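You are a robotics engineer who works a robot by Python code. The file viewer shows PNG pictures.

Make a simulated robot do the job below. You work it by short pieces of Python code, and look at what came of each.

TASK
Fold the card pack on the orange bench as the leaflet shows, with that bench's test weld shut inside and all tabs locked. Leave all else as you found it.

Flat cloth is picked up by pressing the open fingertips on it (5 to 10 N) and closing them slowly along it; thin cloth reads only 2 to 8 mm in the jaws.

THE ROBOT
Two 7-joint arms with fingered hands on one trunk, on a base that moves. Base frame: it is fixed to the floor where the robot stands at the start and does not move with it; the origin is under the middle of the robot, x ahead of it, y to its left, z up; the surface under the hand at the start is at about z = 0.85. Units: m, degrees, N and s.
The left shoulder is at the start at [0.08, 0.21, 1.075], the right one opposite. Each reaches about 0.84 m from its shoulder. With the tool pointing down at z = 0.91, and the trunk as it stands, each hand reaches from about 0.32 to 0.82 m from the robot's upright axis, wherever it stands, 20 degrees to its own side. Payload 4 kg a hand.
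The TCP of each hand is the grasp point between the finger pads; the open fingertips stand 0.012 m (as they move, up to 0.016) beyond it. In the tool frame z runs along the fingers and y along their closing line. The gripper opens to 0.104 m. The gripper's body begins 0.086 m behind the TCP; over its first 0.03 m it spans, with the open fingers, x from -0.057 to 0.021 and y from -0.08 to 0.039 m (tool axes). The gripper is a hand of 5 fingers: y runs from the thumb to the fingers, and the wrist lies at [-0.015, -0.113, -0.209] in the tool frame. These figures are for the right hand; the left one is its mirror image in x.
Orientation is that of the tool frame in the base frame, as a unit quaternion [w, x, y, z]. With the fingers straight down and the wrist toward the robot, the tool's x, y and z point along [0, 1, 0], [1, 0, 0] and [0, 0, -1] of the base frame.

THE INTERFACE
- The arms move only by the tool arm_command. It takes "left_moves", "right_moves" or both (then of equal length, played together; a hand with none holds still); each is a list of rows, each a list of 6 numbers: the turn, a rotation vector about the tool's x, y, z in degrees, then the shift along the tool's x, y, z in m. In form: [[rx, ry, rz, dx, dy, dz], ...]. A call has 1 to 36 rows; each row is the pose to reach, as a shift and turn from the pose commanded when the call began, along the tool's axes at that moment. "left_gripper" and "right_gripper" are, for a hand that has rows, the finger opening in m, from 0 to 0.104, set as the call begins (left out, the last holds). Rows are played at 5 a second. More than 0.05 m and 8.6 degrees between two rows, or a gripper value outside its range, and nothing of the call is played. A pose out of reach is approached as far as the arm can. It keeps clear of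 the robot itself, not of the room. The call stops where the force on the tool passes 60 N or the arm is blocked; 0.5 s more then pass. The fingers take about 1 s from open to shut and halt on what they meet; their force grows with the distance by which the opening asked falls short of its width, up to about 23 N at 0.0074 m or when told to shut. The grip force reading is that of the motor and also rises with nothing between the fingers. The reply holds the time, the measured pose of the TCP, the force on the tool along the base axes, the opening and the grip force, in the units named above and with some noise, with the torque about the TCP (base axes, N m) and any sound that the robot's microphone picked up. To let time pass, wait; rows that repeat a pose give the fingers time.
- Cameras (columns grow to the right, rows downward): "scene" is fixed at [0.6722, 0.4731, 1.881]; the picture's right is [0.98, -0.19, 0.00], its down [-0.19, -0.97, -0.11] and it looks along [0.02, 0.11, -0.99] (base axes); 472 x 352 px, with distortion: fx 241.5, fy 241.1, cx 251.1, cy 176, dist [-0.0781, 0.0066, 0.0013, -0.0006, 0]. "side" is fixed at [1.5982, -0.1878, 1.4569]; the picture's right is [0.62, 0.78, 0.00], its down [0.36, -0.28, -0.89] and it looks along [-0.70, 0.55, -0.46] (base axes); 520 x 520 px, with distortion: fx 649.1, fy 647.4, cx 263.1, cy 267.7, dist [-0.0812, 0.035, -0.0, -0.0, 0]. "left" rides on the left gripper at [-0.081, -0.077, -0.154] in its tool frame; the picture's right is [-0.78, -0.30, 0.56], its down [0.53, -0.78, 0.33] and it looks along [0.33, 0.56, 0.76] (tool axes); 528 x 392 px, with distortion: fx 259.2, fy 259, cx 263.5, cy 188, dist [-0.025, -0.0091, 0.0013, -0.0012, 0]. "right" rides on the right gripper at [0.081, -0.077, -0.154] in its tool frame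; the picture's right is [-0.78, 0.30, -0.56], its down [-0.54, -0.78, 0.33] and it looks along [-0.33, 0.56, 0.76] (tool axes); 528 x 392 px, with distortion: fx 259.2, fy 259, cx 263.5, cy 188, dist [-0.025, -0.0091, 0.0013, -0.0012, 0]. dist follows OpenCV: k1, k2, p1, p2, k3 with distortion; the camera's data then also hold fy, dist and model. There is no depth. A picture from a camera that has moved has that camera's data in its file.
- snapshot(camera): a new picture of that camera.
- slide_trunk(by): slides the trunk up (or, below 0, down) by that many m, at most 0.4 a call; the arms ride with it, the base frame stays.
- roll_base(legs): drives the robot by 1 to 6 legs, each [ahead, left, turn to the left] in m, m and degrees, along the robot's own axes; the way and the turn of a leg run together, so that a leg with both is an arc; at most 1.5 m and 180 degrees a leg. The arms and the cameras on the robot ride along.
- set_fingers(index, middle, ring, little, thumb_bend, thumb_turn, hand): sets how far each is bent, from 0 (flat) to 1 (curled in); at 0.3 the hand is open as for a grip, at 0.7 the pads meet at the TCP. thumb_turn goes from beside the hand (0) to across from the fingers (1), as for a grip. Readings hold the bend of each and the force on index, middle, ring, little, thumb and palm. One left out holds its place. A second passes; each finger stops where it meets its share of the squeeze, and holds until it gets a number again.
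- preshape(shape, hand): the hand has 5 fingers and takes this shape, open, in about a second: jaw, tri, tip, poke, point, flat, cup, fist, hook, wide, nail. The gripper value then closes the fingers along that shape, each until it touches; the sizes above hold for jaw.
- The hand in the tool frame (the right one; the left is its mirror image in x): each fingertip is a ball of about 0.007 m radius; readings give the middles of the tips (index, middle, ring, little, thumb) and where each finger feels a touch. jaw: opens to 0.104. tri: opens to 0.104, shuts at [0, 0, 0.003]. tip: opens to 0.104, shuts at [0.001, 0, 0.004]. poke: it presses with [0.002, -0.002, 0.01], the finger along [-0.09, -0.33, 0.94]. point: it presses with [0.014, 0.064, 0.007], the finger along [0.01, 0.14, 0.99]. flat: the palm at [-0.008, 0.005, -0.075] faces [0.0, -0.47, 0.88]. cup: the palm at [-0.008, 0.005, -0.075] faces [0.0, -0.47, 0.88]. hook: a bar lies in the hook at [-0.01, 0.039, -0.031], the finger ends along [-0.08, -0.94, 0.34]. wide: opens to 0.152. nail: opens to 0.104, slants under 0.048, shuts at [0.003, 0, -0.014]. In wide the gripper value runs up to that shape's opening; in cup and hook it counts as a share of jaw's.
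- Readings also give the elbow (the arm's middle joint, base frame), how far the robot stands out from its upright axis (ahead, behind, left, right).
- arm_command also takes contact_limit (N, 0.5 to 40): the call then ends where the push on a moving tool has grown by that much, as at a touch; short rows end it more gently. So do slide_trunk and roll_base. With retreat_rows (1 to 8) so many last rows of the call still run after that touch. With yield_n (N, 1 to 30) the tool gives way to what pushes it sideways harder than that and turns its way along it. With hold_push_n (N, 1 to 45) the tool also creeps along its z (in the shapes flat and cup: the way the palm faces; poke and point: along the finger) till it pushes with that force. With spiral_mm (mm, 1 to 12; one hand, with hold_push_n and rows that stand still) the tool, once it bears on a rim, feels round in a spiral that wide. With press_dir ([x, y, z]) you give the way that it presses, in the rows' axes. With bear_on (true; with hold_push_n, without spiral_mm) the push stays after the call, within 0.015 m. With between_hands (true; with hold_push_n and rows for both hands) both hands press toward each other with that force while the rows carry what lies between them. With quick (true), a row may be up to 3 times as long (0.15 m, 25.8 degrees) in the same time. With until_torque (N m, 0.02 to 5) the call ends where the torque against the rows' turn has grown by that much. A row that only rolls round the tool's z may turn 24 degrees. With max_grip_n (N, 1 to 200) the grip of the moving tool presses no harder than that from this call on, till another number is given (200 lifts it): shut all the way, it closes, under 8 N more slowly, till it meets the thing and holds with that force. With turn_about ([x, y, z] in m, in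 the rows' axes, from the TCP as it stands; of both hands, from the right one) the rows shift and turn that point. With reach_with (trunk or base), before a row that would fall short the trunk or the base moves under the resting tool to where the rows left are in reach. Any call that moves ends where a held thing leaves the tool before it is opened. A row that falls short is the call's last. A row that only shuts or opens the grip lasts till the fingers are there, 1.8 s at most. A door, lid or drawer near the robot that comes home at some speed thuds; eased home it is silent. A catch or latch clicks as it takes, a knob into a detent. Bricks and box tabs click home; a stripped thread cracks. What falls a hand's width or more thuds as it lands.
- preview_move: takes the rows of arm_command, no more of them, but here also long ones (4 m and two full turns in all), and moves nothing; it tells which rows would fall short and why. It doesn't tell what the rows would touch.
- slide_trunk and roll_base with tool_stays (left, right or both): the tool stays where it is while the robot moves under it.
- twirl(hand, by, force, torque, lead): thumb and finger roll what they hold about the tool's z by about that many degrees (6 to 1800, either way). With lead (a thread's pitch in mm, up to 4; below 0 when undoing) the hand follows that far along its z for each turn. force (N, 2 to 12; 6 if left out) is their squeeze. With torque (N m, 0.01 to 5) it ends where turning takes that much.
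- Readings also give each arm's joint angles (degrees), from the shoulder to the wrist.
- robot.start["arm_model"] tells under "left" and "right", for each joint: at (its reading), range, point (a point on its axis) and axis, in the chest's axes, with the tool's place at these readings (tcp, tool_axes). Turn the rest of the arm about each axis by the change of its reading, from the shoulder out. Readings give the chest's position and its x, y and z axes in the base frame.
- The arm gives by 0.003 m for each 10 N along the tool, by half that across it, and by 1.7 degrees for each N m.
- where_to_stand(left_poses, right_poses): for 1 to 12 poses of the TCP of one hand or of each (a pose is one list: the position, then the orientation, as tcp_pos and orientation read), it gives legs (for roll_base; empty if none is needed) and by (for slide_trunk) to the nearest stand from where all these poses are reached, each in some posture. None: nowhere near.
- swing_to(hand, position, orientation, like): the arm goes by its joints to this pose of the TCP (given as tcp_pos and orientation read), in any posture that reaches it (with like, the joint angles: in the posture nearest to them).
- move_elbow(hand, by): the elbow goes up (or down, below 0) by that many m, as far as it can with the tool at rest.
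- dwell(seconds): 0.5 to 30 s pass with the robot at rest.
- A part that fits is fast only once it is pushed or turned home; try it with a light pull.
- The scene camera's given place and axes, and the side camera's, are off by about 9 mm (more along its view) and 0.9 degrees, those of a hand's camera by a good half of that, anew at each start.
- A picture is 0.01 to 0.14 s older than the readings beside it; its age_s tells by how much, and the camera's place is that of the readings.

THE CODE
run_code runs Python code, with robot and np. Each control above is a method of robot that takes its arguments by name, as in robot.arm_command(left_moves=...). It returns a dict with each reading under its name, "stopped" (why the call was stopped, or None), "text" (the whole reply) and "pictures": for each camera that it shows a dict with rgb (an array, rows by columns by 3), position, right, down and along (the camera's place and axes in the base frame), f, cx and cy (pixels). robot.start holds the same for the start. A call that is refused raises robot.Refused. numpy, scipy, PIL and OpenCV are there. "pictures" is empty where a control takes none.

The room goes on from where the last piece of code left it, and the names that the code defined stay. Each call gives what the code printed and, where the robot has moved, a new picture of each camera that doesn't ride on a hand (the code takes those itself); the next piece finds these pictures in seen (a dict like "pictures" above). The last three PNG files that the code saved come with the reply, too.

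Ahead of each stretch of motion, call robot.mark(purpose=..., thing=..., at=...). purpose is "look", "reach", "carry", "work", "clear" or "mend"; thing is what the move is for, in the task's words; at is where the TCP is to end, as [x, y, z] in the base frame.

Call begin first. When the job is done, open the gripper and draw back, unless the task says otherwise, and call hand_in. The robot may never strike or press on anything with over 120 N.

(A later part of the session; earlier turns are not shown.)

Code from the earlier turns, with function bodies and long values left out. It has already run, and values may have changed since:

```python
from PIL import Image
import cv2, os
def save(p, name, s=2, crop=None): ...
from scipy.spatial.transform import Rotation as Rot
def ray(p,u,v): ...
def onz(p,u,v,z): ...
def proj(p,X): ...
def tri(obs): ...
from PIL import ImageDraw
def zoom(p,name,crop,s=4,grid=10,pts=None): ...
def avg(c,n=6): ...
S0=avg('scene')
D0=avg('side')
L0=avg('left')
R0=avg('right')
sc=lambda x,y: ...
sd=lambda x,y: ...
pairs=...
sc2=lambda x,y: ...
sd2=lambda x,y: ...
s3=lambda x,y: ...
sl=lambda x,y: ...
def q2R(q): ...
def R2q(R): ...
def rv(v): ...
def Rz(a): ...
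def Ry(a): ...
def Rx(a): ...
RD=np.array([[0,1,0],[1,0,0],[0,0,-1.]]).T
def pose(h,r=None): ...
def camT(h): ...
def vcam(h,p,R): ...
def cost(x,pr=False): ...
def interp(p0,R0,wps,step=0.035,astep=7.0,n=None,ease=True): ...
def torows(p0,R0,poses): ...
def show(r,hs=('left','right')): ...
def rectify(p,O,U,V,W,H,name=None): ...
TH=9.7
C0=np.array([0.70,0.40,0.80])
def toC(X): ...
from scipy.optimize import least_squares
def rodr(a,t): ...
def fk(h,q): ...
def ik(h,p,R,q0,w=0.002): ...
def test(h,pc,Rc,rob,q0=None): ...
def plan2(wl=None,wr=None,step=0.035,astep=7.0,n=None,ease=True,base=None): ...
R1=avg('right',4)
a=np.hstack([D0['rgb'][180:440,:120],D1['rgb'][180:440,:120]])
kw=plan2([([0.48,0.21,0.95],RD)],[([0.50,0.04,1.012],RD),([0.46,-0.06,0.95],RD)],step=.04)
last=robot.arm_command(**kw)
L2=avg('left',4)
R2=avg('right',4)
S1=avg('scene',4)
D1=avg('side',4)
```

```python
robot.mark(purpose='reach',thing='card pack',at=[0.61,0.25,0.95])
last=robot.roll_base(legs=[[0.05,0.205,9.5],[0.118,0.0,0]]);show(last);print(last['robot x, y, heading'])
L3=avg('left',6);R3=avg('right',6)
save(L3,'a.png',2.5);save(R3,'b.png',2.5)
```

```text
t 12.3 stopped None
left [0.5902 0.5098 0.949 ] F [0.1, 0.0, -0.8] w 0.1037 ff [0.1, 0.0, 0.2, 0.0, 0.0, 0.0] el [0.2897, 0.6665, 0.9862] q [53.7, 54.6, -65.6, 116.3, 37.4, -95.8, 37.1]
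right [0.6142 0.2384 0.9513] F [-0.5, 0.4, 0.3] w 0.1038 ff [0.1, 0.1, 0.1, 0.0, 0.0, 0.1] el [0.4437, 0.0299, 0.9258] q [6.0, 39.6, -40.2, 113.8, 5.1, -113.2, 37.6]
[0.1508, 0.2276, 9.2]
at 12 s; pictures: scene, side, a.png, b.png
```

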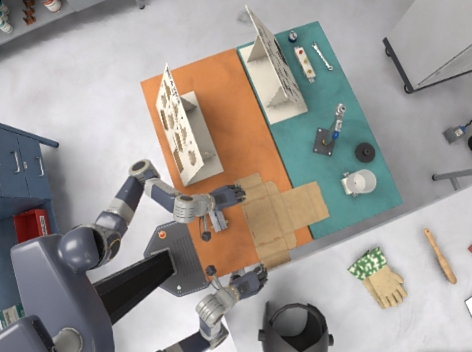

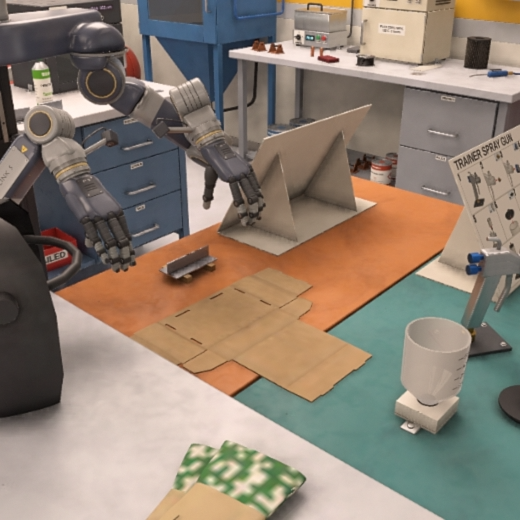

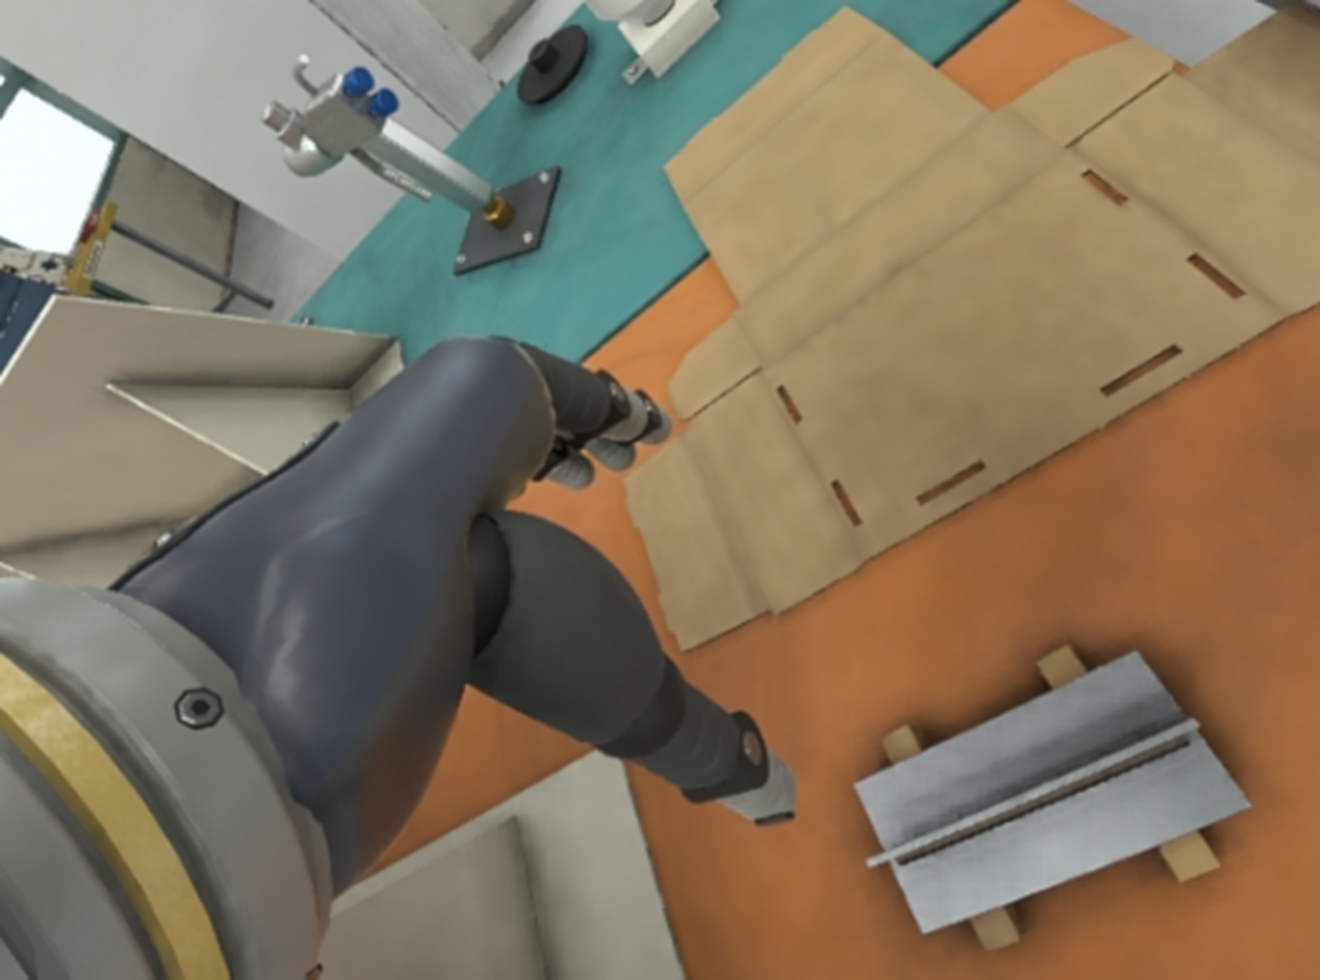

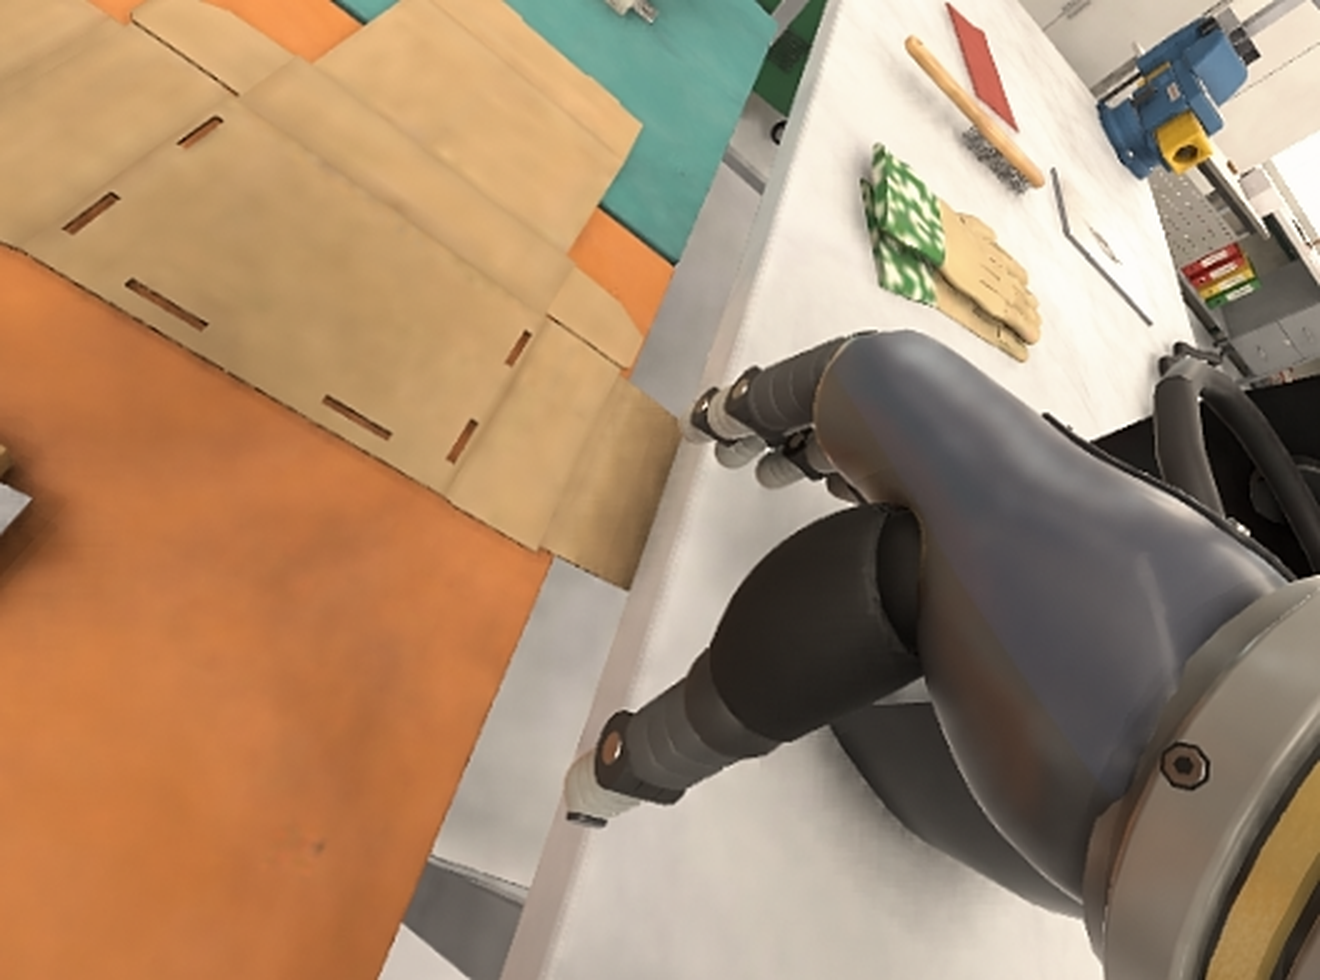

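```python
def slotc(p,u,v,r):
    im=p['rgb'].astype(float); u0,v0=int(round(u)),int(round(v))
    ys,xs=np.mgrid[max(v0-r,0):v0+r+1,max(u0-r,0):u0+r+1]
    g=im[ys,xs,1]+im[ys,xs,2]; m=np.median(g); w=np.clip((m-g)/m-0.07,0,0.15)
    from scipy.ndimage import label
    lab,n=label(w>0,np.ones((3,3))); d=np.hypot(xs-u,ys-v)+1e3*(w<0.05); k=lab.ravel()[d.argmin()]; w=w*(lab==k)
    return (w*xs).sum()/w.sum(),(w*ys).sum()/w.sum()
def px(s,x,y,ox=0,oy=0): return (ox+x/s-.5,oy+y/s-.5)
OBS=[] # (picname, pointname,u,v)
PIC=dict(S0=S0,D0=D0,L0=L0,R0=R0,R1=R1,L2=L2,R2=R2,L3=L3,R3=R3)
def add(pn,s,d,ox=0,oy=0,r=None):
    for k,(x,y) in d.items():
        u,v=px(s,x,y,ox,oy)
        if k.startswith('slot') and r: 
            u2,v2=slotc(PIC[pn],u,v,r)
            if np.hypot(u2-u,v2-v)<1.2: u,v=u2,v2
            else: print('skip',pn,k,u2-u,v2-v)
        OBS.append((pn,k,u,v))
add('S0',8,{k:a for k,(a,b) in pairs.items()},190,160)
add('D0',5,{k:b for k,(a,b) in pairs.items()},120,230,r=9)
add('L0',6,{'flapLn':(195,860),'flapLf':(80,672),'lidL':(114,203),'slotL1':(423,547),'slotL2':(332,455),'slotR1':(886,74),'slotF1':(565,459),'slotF2':(799,222),'webL':(445,877),'webR':(822,512),'weld_near_R':(937,631),'weld_near_L':(550,995),'stepL':(333,742)},200,0,r=10)
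add('R0',6,{'slotR1':(309,126),'stepR':(562,419)},r=12)
add('R1',2,{'slotR1':(110,148),'slotR2':(163,87),'stepR':(182,227)},r=10)
add('L3',2.5,{'flapLn':(684,651),'flapLf':(623,481),'lidL':(664,166),'lidR':(846,6),'jR':(993,110),'jL':(741,305),'slotL1':(846,503),'slotL2':(789,404),'slotR1':(1215,275),'slotR2':(1104,187),'slotF1':(951,483),'slotF2':(1141,370),'webL':(868,863),'webR':(1197,724),'weld_far_L':(855,785),'weld_far_R':(1138,651),'weld_near_R':(1251,805),'weld_near_L':(924,934),'stepL':(776,614),'standbase':(618,742)},r=19)
add('R3',2.5,{'lidR':(643,125),'jR':(568,255),'jL':(312,62),'slotL1':(91,213),'slotL2':(200,132),'slotR1':(462,441),'slotR2':(518,348),'slotF1':(167,304),'slotF2':(357,417),'stepR':(537,551)},r=19)
OBS=[o for o in OBS if not (o[1]=='standbase' and o[0]=='L3')]
# fingertip centres in own camera
TIPOBS=[('left',[0.0002,-0.0588,0.0014],(307.3,314.7)),('left',[0.0113,0.0586,0.0041],None)]
tp={h:np.array(last[h+'_fingertips']) for h in ['left','right']}
for h,p in [('left',L3),('right',R3)]:
    pp,RR=pose(h); print(h,proj(p,tp[h]@RR.T+pp))
pp,RR=pose('left');zoom(L3,'a.png',(200,135,340,345),6,pts=proj(L3,tp['left']@RR.T+pp))
pp,RR=pose('right');zoom(R3,'b.png',(200,135,340,345),6,pts=proj(R3,tp['right']@RR.T+pp))
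```

```text
skip D0 slotL1 -2.067525383179742 -2.404389182333773
skip L0 slotL1 2.59981162015157 3.5191462942063367
skip L0 slotR1 -0.40492973656853337 -1.3405856039040263
skip R0 slotR1 1.3058929226466134 0.8326622609931675
skip R1 slotR1 1.0389411182582933 1.0081642751113407
skip R1 slotR2 0.904242215541089 1.4989073281856236
skip L3 slotL2 0.43857736985512474 1.6563459056360443
skip L3 slotR2 0.7437045135929452 -1.694773381270835
skip R3 slotR1 2.240042830121098 -0.36859818846917847
skip R3 slotR2 2.07112819468486 1.652574723921873
left [[250.1794 173.4072]
 [236.1937 184.2421]
 [219.2437 191.1043]
 [191.9254 196.4034]
 [292.4374 319.8933]]
right [[276.8205 174.1804]
 [291.0066 182.9305]
 [307.1421 193.1916]
 [335.466  196.7215]
 [233.511  321.1915]]
at 12 s; pictures: a.png, b.png
```

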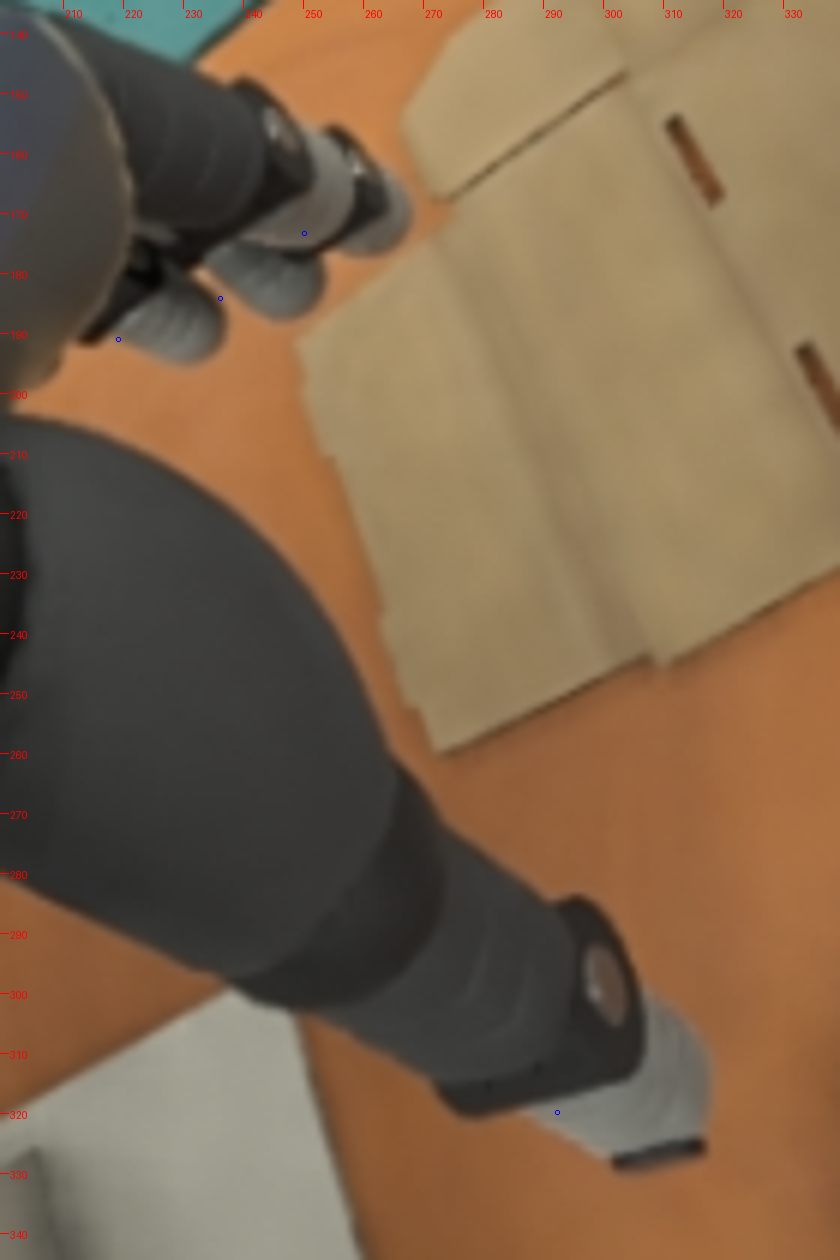

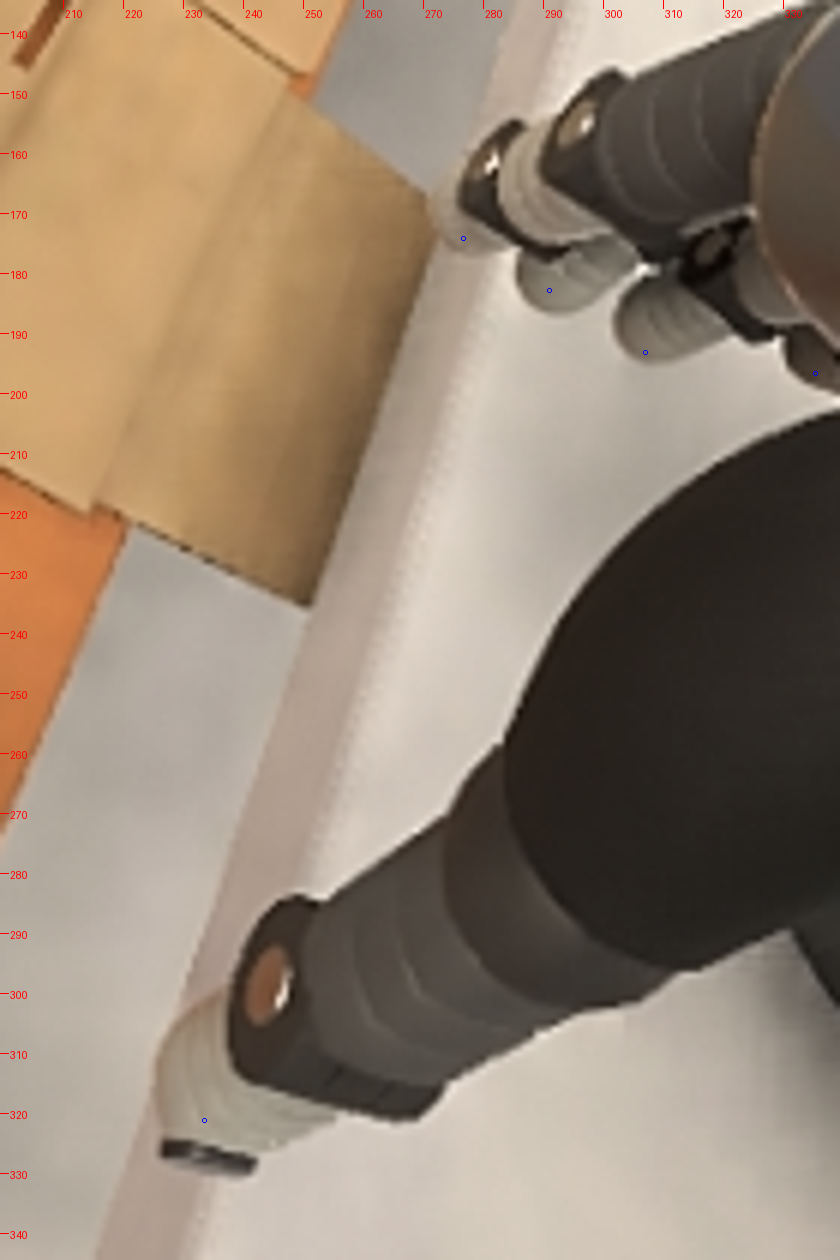

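```python
CAMN={'S':'scene','D':'side','L':'left','R':'right'}
def corr(p,x):
    M=np.stack([p['right'],p['down'],p['along']],1); U_,_,V_=np.linalg.svd(M); M=U_@V_
    q=dict(p); q['position']=np.array(p['position'])+M@x[:3]; M2=M@rv(x[3:6]); q['right'],q['down'],q['along']=M2.T; return q
TO={'left':dict(pic='L3',X=[tp['left'][i]@pose('left')[1].T+pose('left')[0] for i in (0,1,2,4)],uv=[(260.5,169.5),(246,180),(229.5,187.5),(306.5,315)]),
    'right':dict(pic='R3',X=[tp['right'][i]@pose('right')[1].T+pose('right')[0] for i in (0,1,2,4)],uv=[(278.5,169),(293,179),(309.5,187),(236.5,315)])}
def bundle(OBS,extra=None):
    names=sorted({o[1] for o in OBS if sum(1 for q in OBS if q[1]==o[1])>1}); O=[o for o in OBS if o[1] in names]
    pics=sorted({o[0] for o in O}); hp=[p for p in pics if p[0] in 'LR']
    X0=np.array([tri([(PIC[o[0]],o[2],o[3]) for o in O if o[1]==n])[0] for n in names])
    def unpack(x):
        c={k:x[6*i:6*i+6]*np.array([.001]*3+[1]*3) for i,k in enumerate('SDLR')}
        e={k:x[24+6*i:30+6*i]*np.array([.001]*3+[1]*3) for i,k in enumerate(hp)}
        return c,e,x[24+6*len(hp):].reshape(-1,3)*.001
    def f(x):
        c,e,X=unpack(x);r=[]
        for pn in pics:
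            p=corr(PIC[pn],c[pn[0]]+e.get(pn,0)); oo=[o for o in O if o[0]==pn]
            r.append(((proj(p,X[[names.index(o[1]) for o in oo]])-np.array([o[2:] for o in oo]))/0.5).ravel())
        for h in TO:
            r.append(((proj(corr(PIC[TO[h]['pic']],c[TO[h]['pic'][0]]),np.array(TO[h]['X']))-TO[h]['uv'])/1.2).ravel())
        for k in 'SD': r.append(c[k]/np.array([.007,.007,.012,.7,.7,.7]))
        for k in 'LR': r.append(c[k]/np.array([.004,.004,.005,.4,.4,.4]))
        for k in hp: r.append(e[k]/np.array([.0007]*3+[.1]*3))
        if extra: r.append(extra(dict(zip(names,X))))
        return np.concatenate(r)
    s=least_squares(f,np.concatenate([np.zeros(24+6*len(hp)),X0.ravel()*1000]),loss='soft_l1')
    c,e,X=unpack(s.x); print('rms',np.sqrt((s.fun**2).mean()))
    return c,e,dict(zip(names,X))
CC,EE,PT=bundle(OBS)
for k in CC: print(k,CC[k])
for k in PT: print(k,PT[k],toC(PT[k]))
```

```text
rms 0.44762260684847516
S [-0.0001 -0.0033 -0.0048  0.7355 -0.032  -0.7954]
D [ 0.0008  0.002   0.0118 -0.3694 -0.1841 -0.0407]
L [-0.007   0.0031  0.0007 -0.0641 -0.4265  0.1614]
R [-0.0007  0.003  -0.0016 -0.1748 -0.3083  0.2325]
flapLf [0.7341 0.624  0.7988] [ 0.0714  0.215  -0.0012]
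flapLn [0.6146 0.6024 0.8001] [-0.0501  0.2139  0.0001]
jL [0.814 0.514 0.8  ] [ 0.1316  0.0931 -0.    ]
jR [0.8424 0.3402 0.8006] [ 0.1303 -0.083   0.0006]
lidL [0.9837 0.5372 0.8001] [0.3028 0.0875 0.0001]
lidR [1.0106 0.3717 0.8002] [ 0.3013 -0.0803  0.0002]
slotF1 [0.6472 0.4426 0.8008] [-0.0448  0.0509  0.0008]
slotF2 [0.6621 0.3543 0.8006] [-0.0451 -0.0386  0.0006]
slotL1 [0.6577 0.4921 0.8012] [-0.0262  0.0979  0.0012]
slotL2 [0.728  0.5041 0.8   ] [ 0.0452  0.0979 -0.    ]
slotR1 [0.6898 0.3101 0.7994] [-0.0252 -0.0869 -0.0006]
slotR2 [0.7587 0.3222 0.7996] [ 0.0448 -0.0866 -0.0004]
standbase [0.5799 0.6576 0.7996] [-0.075   0.2741 -0.0004]
stepL [0.6176 0.5453 0.7987] [-0.0568  0.1571 -0.0013]
stepR [0.668  0.2448 0.7984] [-0.0576 -0.1476 -0.0016]
webL [0.5069 0.5192 0.8389] [-0.1702  0.15    0.0389]
webR [0.5273 0.403  0.8389] [-0.1697  0.032   0.0389]
weld_far_L [0.5333 0.5247 0.8141] [-0.1433  0.151   0.0141]
weld_far_R [0.5549 0.4072 0.8137] [-0.1418  0.0315  0.0137]
weld_near_L [0.4792 0.5146 0.8138] [-0.1983  0.1502  0.0138]
weld_near_R [0.5009 0.3974 0.8136] [-0.1966  0.031   0.0136]
at 12 s; pictures: none, as the robot has not moved
```

```python
def cal(p,k): return corr(p,CC[k])
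C0=C0+Rz(TH)@np.array([0.0095,0.0055,0]); C0[2]=0.798; print(C0)
def W(x): return C0+Rz(TH)@np.array(x,float)
def plan_view(p,name,xr=(-.1,.32),yr=(-.24,.24),z=0.002,s=3000,enh=1.0):
    # image: right = -Y, up = +X
    Wd=int((yr[1]-yr[0])*s);H=int((xr[1]-xr[0])*s)
    im=rectify(p,W([xr[1],yr[1],z]),Rz(TH)@np.array([0,yr[0]-yr[1],0]),Rz(TH)@np.array([xr[0]-xr[1],0,0]),Wd,H)
    if enh!=1: 
        f=im.astype(float);b=cv2.GaussianBlur(f,(0,0),25);im=np.clip(b+(f-b)*enh,0,255).astype(np.uint8)
    im=Image.fromarray(im);d=ImageDraw.Draw(im)
    for y in np.arange(np.ceil(yr[0]*100),yr[1]*100):
        u=(yr[1]-y/100)*s; d.line([(u,0),(u,8)],fill=(255,0,0)); d.text((u+1,9),str(int(y)),fill=(255,0,0))
    for x in np.arange(np.ceil(xr[0]*100),xr[1]*100):
        v=(xr[1]-x/100)*s; d.line([(0,v),(8,v)],fill=(255,0,0)); d.text((10,v-5),str(int(x)),fill=(255,0,0))
    im.save(name)
plan_view(corr(L3,CC['L']+EE['L3']),'a.png',enh=2.5)
plan_view(corr(R3,CC['R']+EE['R3']),'b.png',enh=2.5)
plan_view(cal(D0,'D'),'c.png',enh=2.5)
```

```text
[0.7084 0.407  0.798 ]
at 12 s; pictures: a.png, b.png, c.png
```

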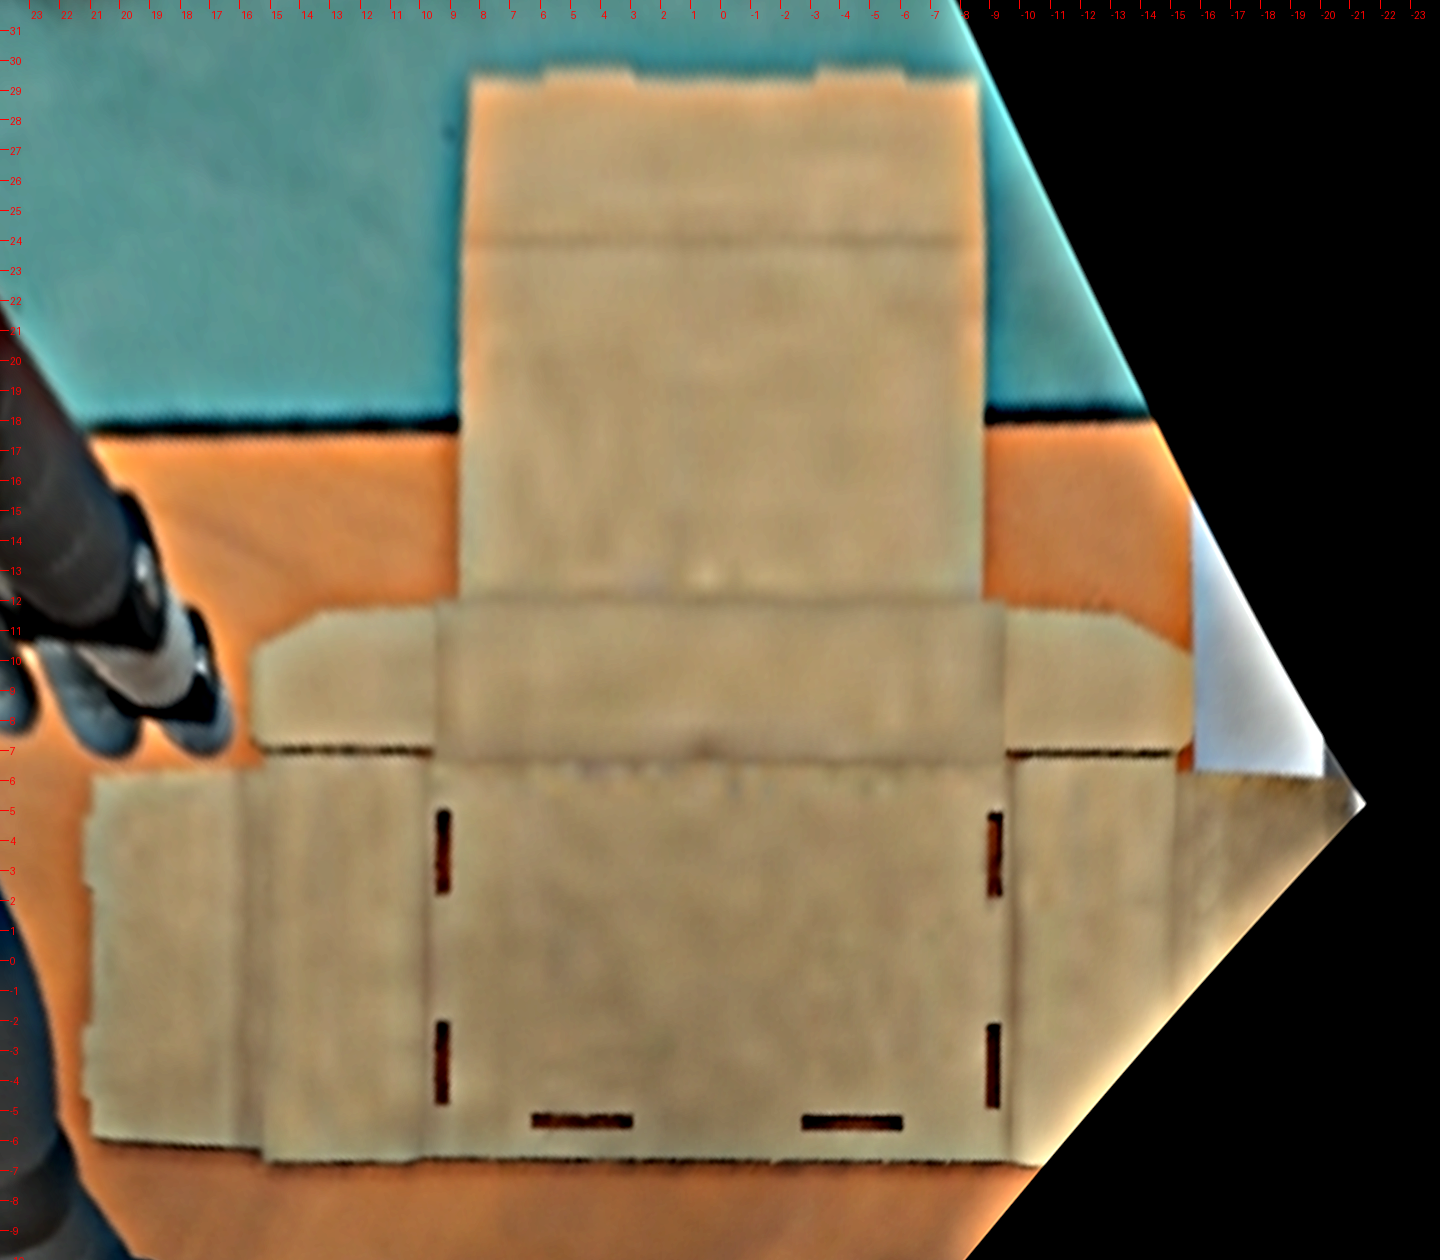

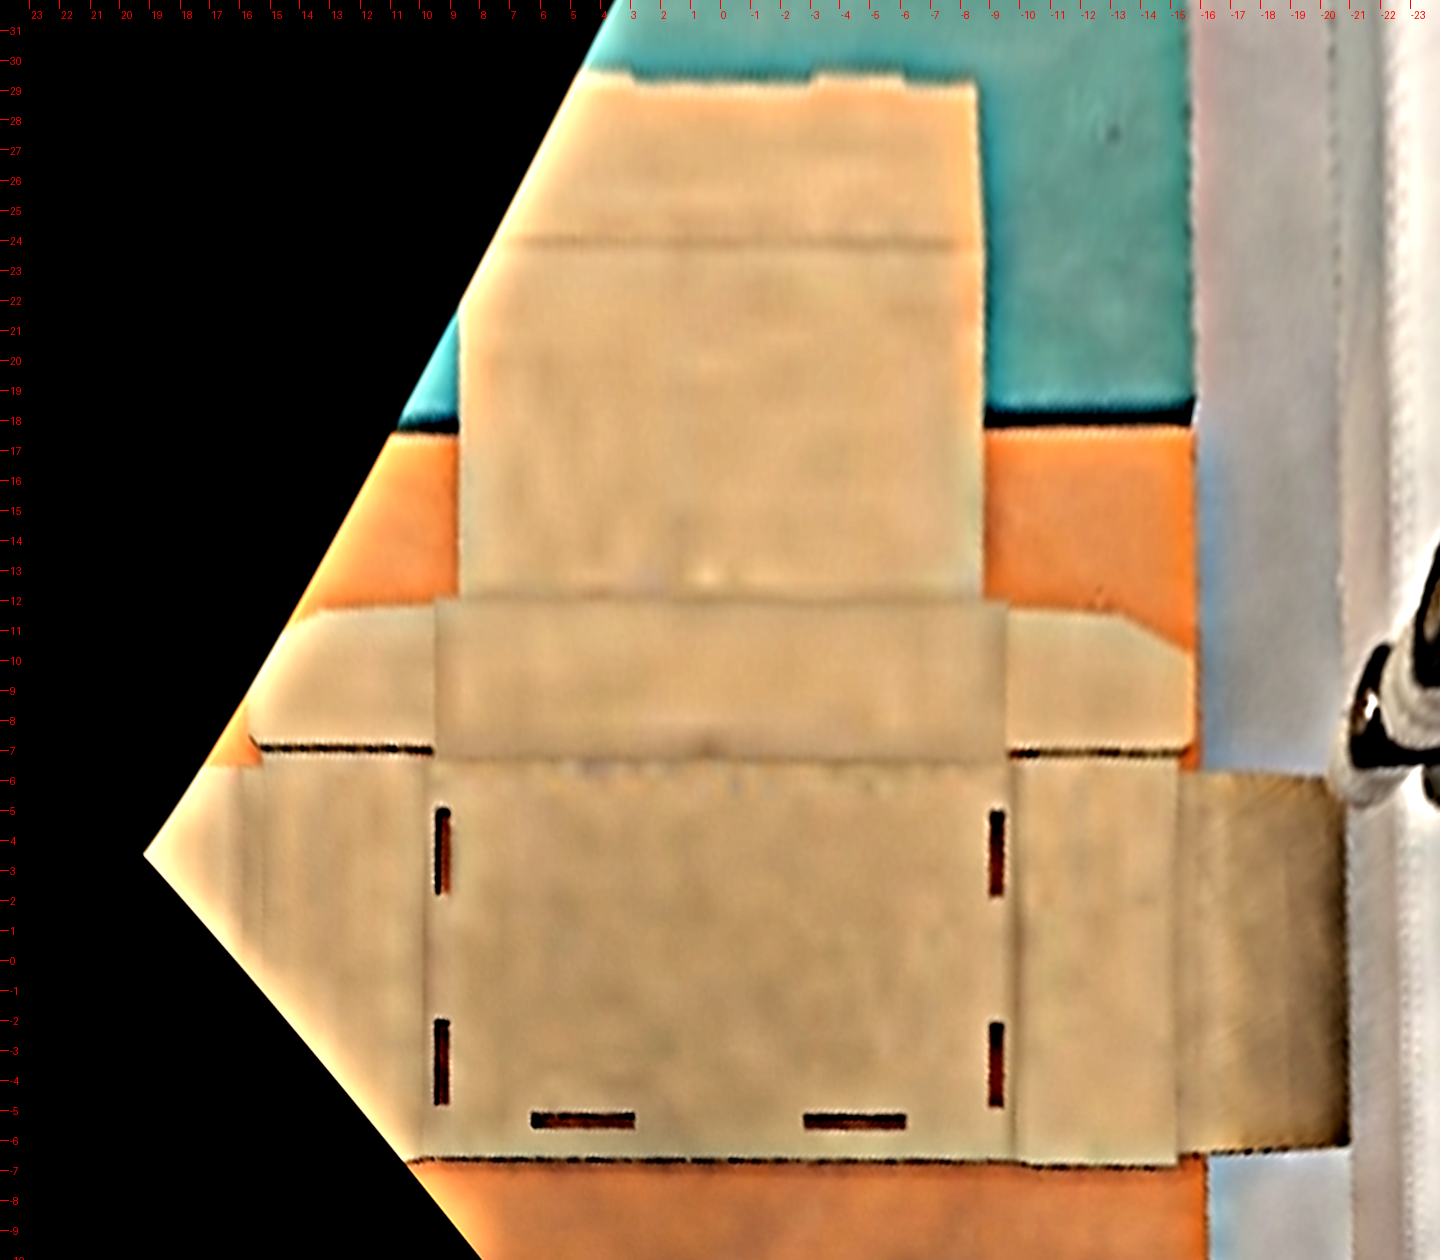

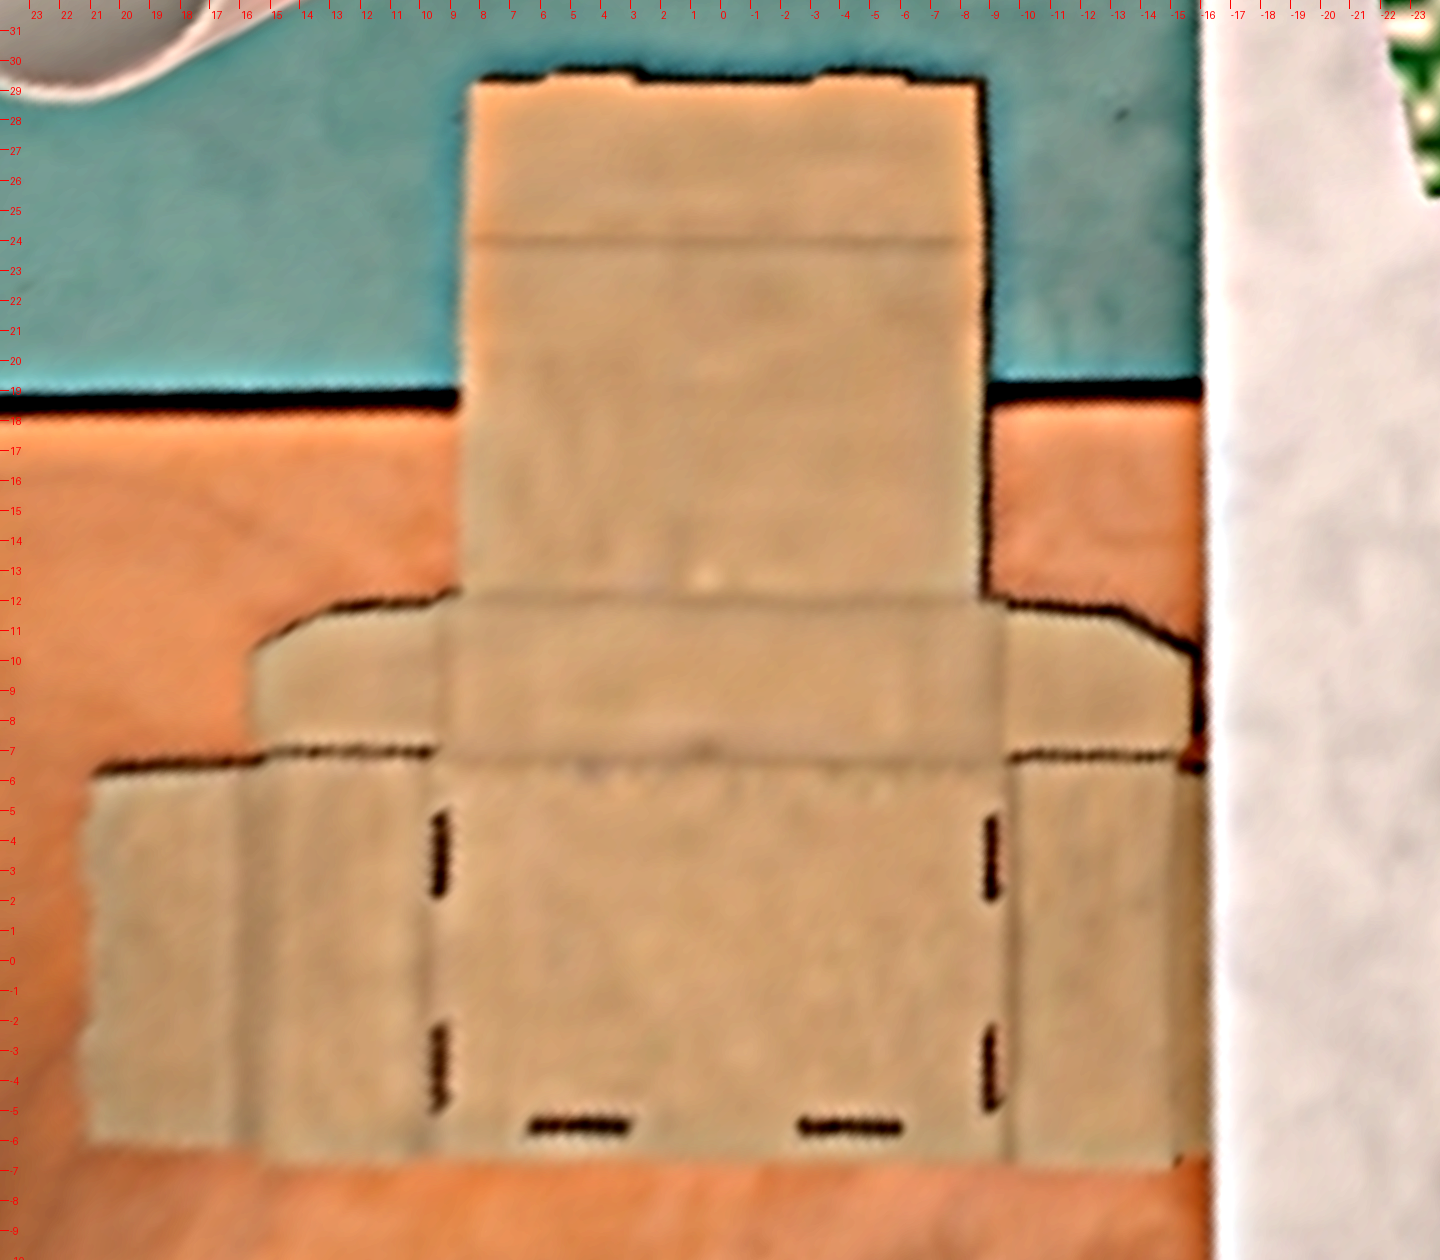

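```python
TH=9.45
def WR(Rc): return Rz(TH)@Rc
def wp(pc,Rc): return (W(pc),WR(Rc))
def tipsC(h,r=None):
    r=r or last; p,R=pose(h,r); return toC(np.array(r[h+'_fingertips'])@R.T+p)
def rep(r=None,hs=('left','right')):
    r=r or last
    print('t',r['time'],'stopped',r['stopped'])
    for h in hs:
        p,R=pose(h,r)
        print(h,'tcpC',toC(p),'rot',np.degrees(Rot.from_matrix(Rz(-TH)@R@RD.T).as_rotvec()).round(1),'F',(np.array(r[h+'_ft_force'])@Rz(TH)).round(1),'w',r[h+'_grip_width'],'ff',r[h+'_finger forces'],'bend',r[h+'_bend'])
        print('   tipsC',tipsC(h,r).round(4).tolist(),'elC',toC(r[h+'_elbow']).round(2),'q',r[h+'_joint angles'])
        if h+'_touch' in r: print('   touch',r[h+'_touch'])
    for l in r['text'].split('\n'):
        if not (l.startswith('left_') or l.startswith('right_') or l.startswith(('time','trunk travel','robot x','stands out','chest ','left joints','right joints'))): print('  >',l)
def shot(h,n=4): return cal(avg(h,n),{'left':'L','right':'R','scene':'S','side':'D'}[h])
robot.mark(purpose='reach',thing='card pack base and back wall',at=W([-0.012,-0.045,0.03]).tolist())
last=robot.preshape(shape='nail',hand='left')
print(last['left_fingertips'],last['left_bend'])
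kw=plan2([wp([0.06,0.125,0.05],Ry(8)@RD)],[wp([-0.05,-0.08,0.10],RD),wp([-0.012,-0.045,0.03],RD)])
print(robot.preview_move(**kw)['text'])
last=robot.arm_command(**kw,left_gripper=0.034,right_gripper=0.05);rep()
print(last['left_fingertips'],last['right_fingertips'])
L4=shot('left');R4=shot('right')
save(L4,'a.png',2.5);save(R4,'b.png',2.5)
```

```text
[[-0.0003, 0.0587, 0.0019], [0.0097, -0.0027, -0.0467], [0.0262, -0.0071, -0.0523], [0.0372, -0.0087, -0.0541], [0.0002, -0.0588, 0.0014]] [0.31, 0.92, 0.94, 0.91, 0.3, 0.97]
every row is in reach
left fingertips at the last pose, as now bent (base frame): [[0.803, 0.549, 0.838], [0.747, 0.549, 0.895], [0.743, 0.565, 0.904], [0.74, 0.575, 0.91], [0.688, 0.53, 0.855]]
right fingertips at the last pose, as now bent (base frame): [[0.76, 0.377, 0.826], [0.764, 0.36, 0.825], [0.766, 0.343, 0.829], [0.767, 0.328, 0.848], [0.645, 0.352, 0.826]]
t 15.8 stopped None
left tcpC [0.0596 0.1245 0.052 ] rot [-0.1  8.1 -0. ] F [-0.4 -0.7  0.3] w 0.0331 ff [0.1, 0.0, 0.0, 0.1, 0.1, 0.0] bend [0.69, 0.93, 0.95, 0.96, 0.49, 1.0]
   tipsC [[0.0861, 0.1221, 0.0615], [0.062, 0.1328, 0.0987], [0.0612, 0.1493, 0.1072], [0.0604, 0.1618, 0.115], [0.0368, 0.1235, 0.0702]] elC [-0.29  0.27  0.21] q [31.3, 60.9, -62.2, 65.6, 39.8, -73.2, 24.5]
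right tcpC [-0.0139 -0.0434  0.0302] rot [ 0.2  0.1 -0.3] F [ 0.9 -0.3 -0.9] w 0.0498 ff [0.1, 0.0, 0.0, 0.1, 0.0, 0.1] bend [0.51, 0.51, 0.51, 0.51, 0.5, 1.0]
   tipsC [[0.0186, -0.0382, 0.0261], [0.0182, -0.0546, 0.0257], [0.0187, -0.0701, 0.03], [0.0207, -0.086, 0.0423], [-0.0454, -0.0435, 0.0275]] elC [-0.31 -0.28  0.14] q [-8.8, 43.3, -41.4, 73.2, 0.4, -81.4, 48.2]
[[-0.0024, 0.0249, -0.0131], [0.0083, -0.0042, -0.0466], [0.0248, -0.0062, -0.0549], [0.0372, -0.0081, -0.0625], [-0.001, -0.0251, -0.0148]] [[0.0054, 0.0324, 0.0041], [-0.011, 0.0321, 0.0044], [-0.0265, 0.0327, 0.0], [-0.0423, 0.0348, -0.0123], [-0.0002, -0.0315, 0.0027]]
at 16 s; pictures: scene, side, a.png, b.png
```

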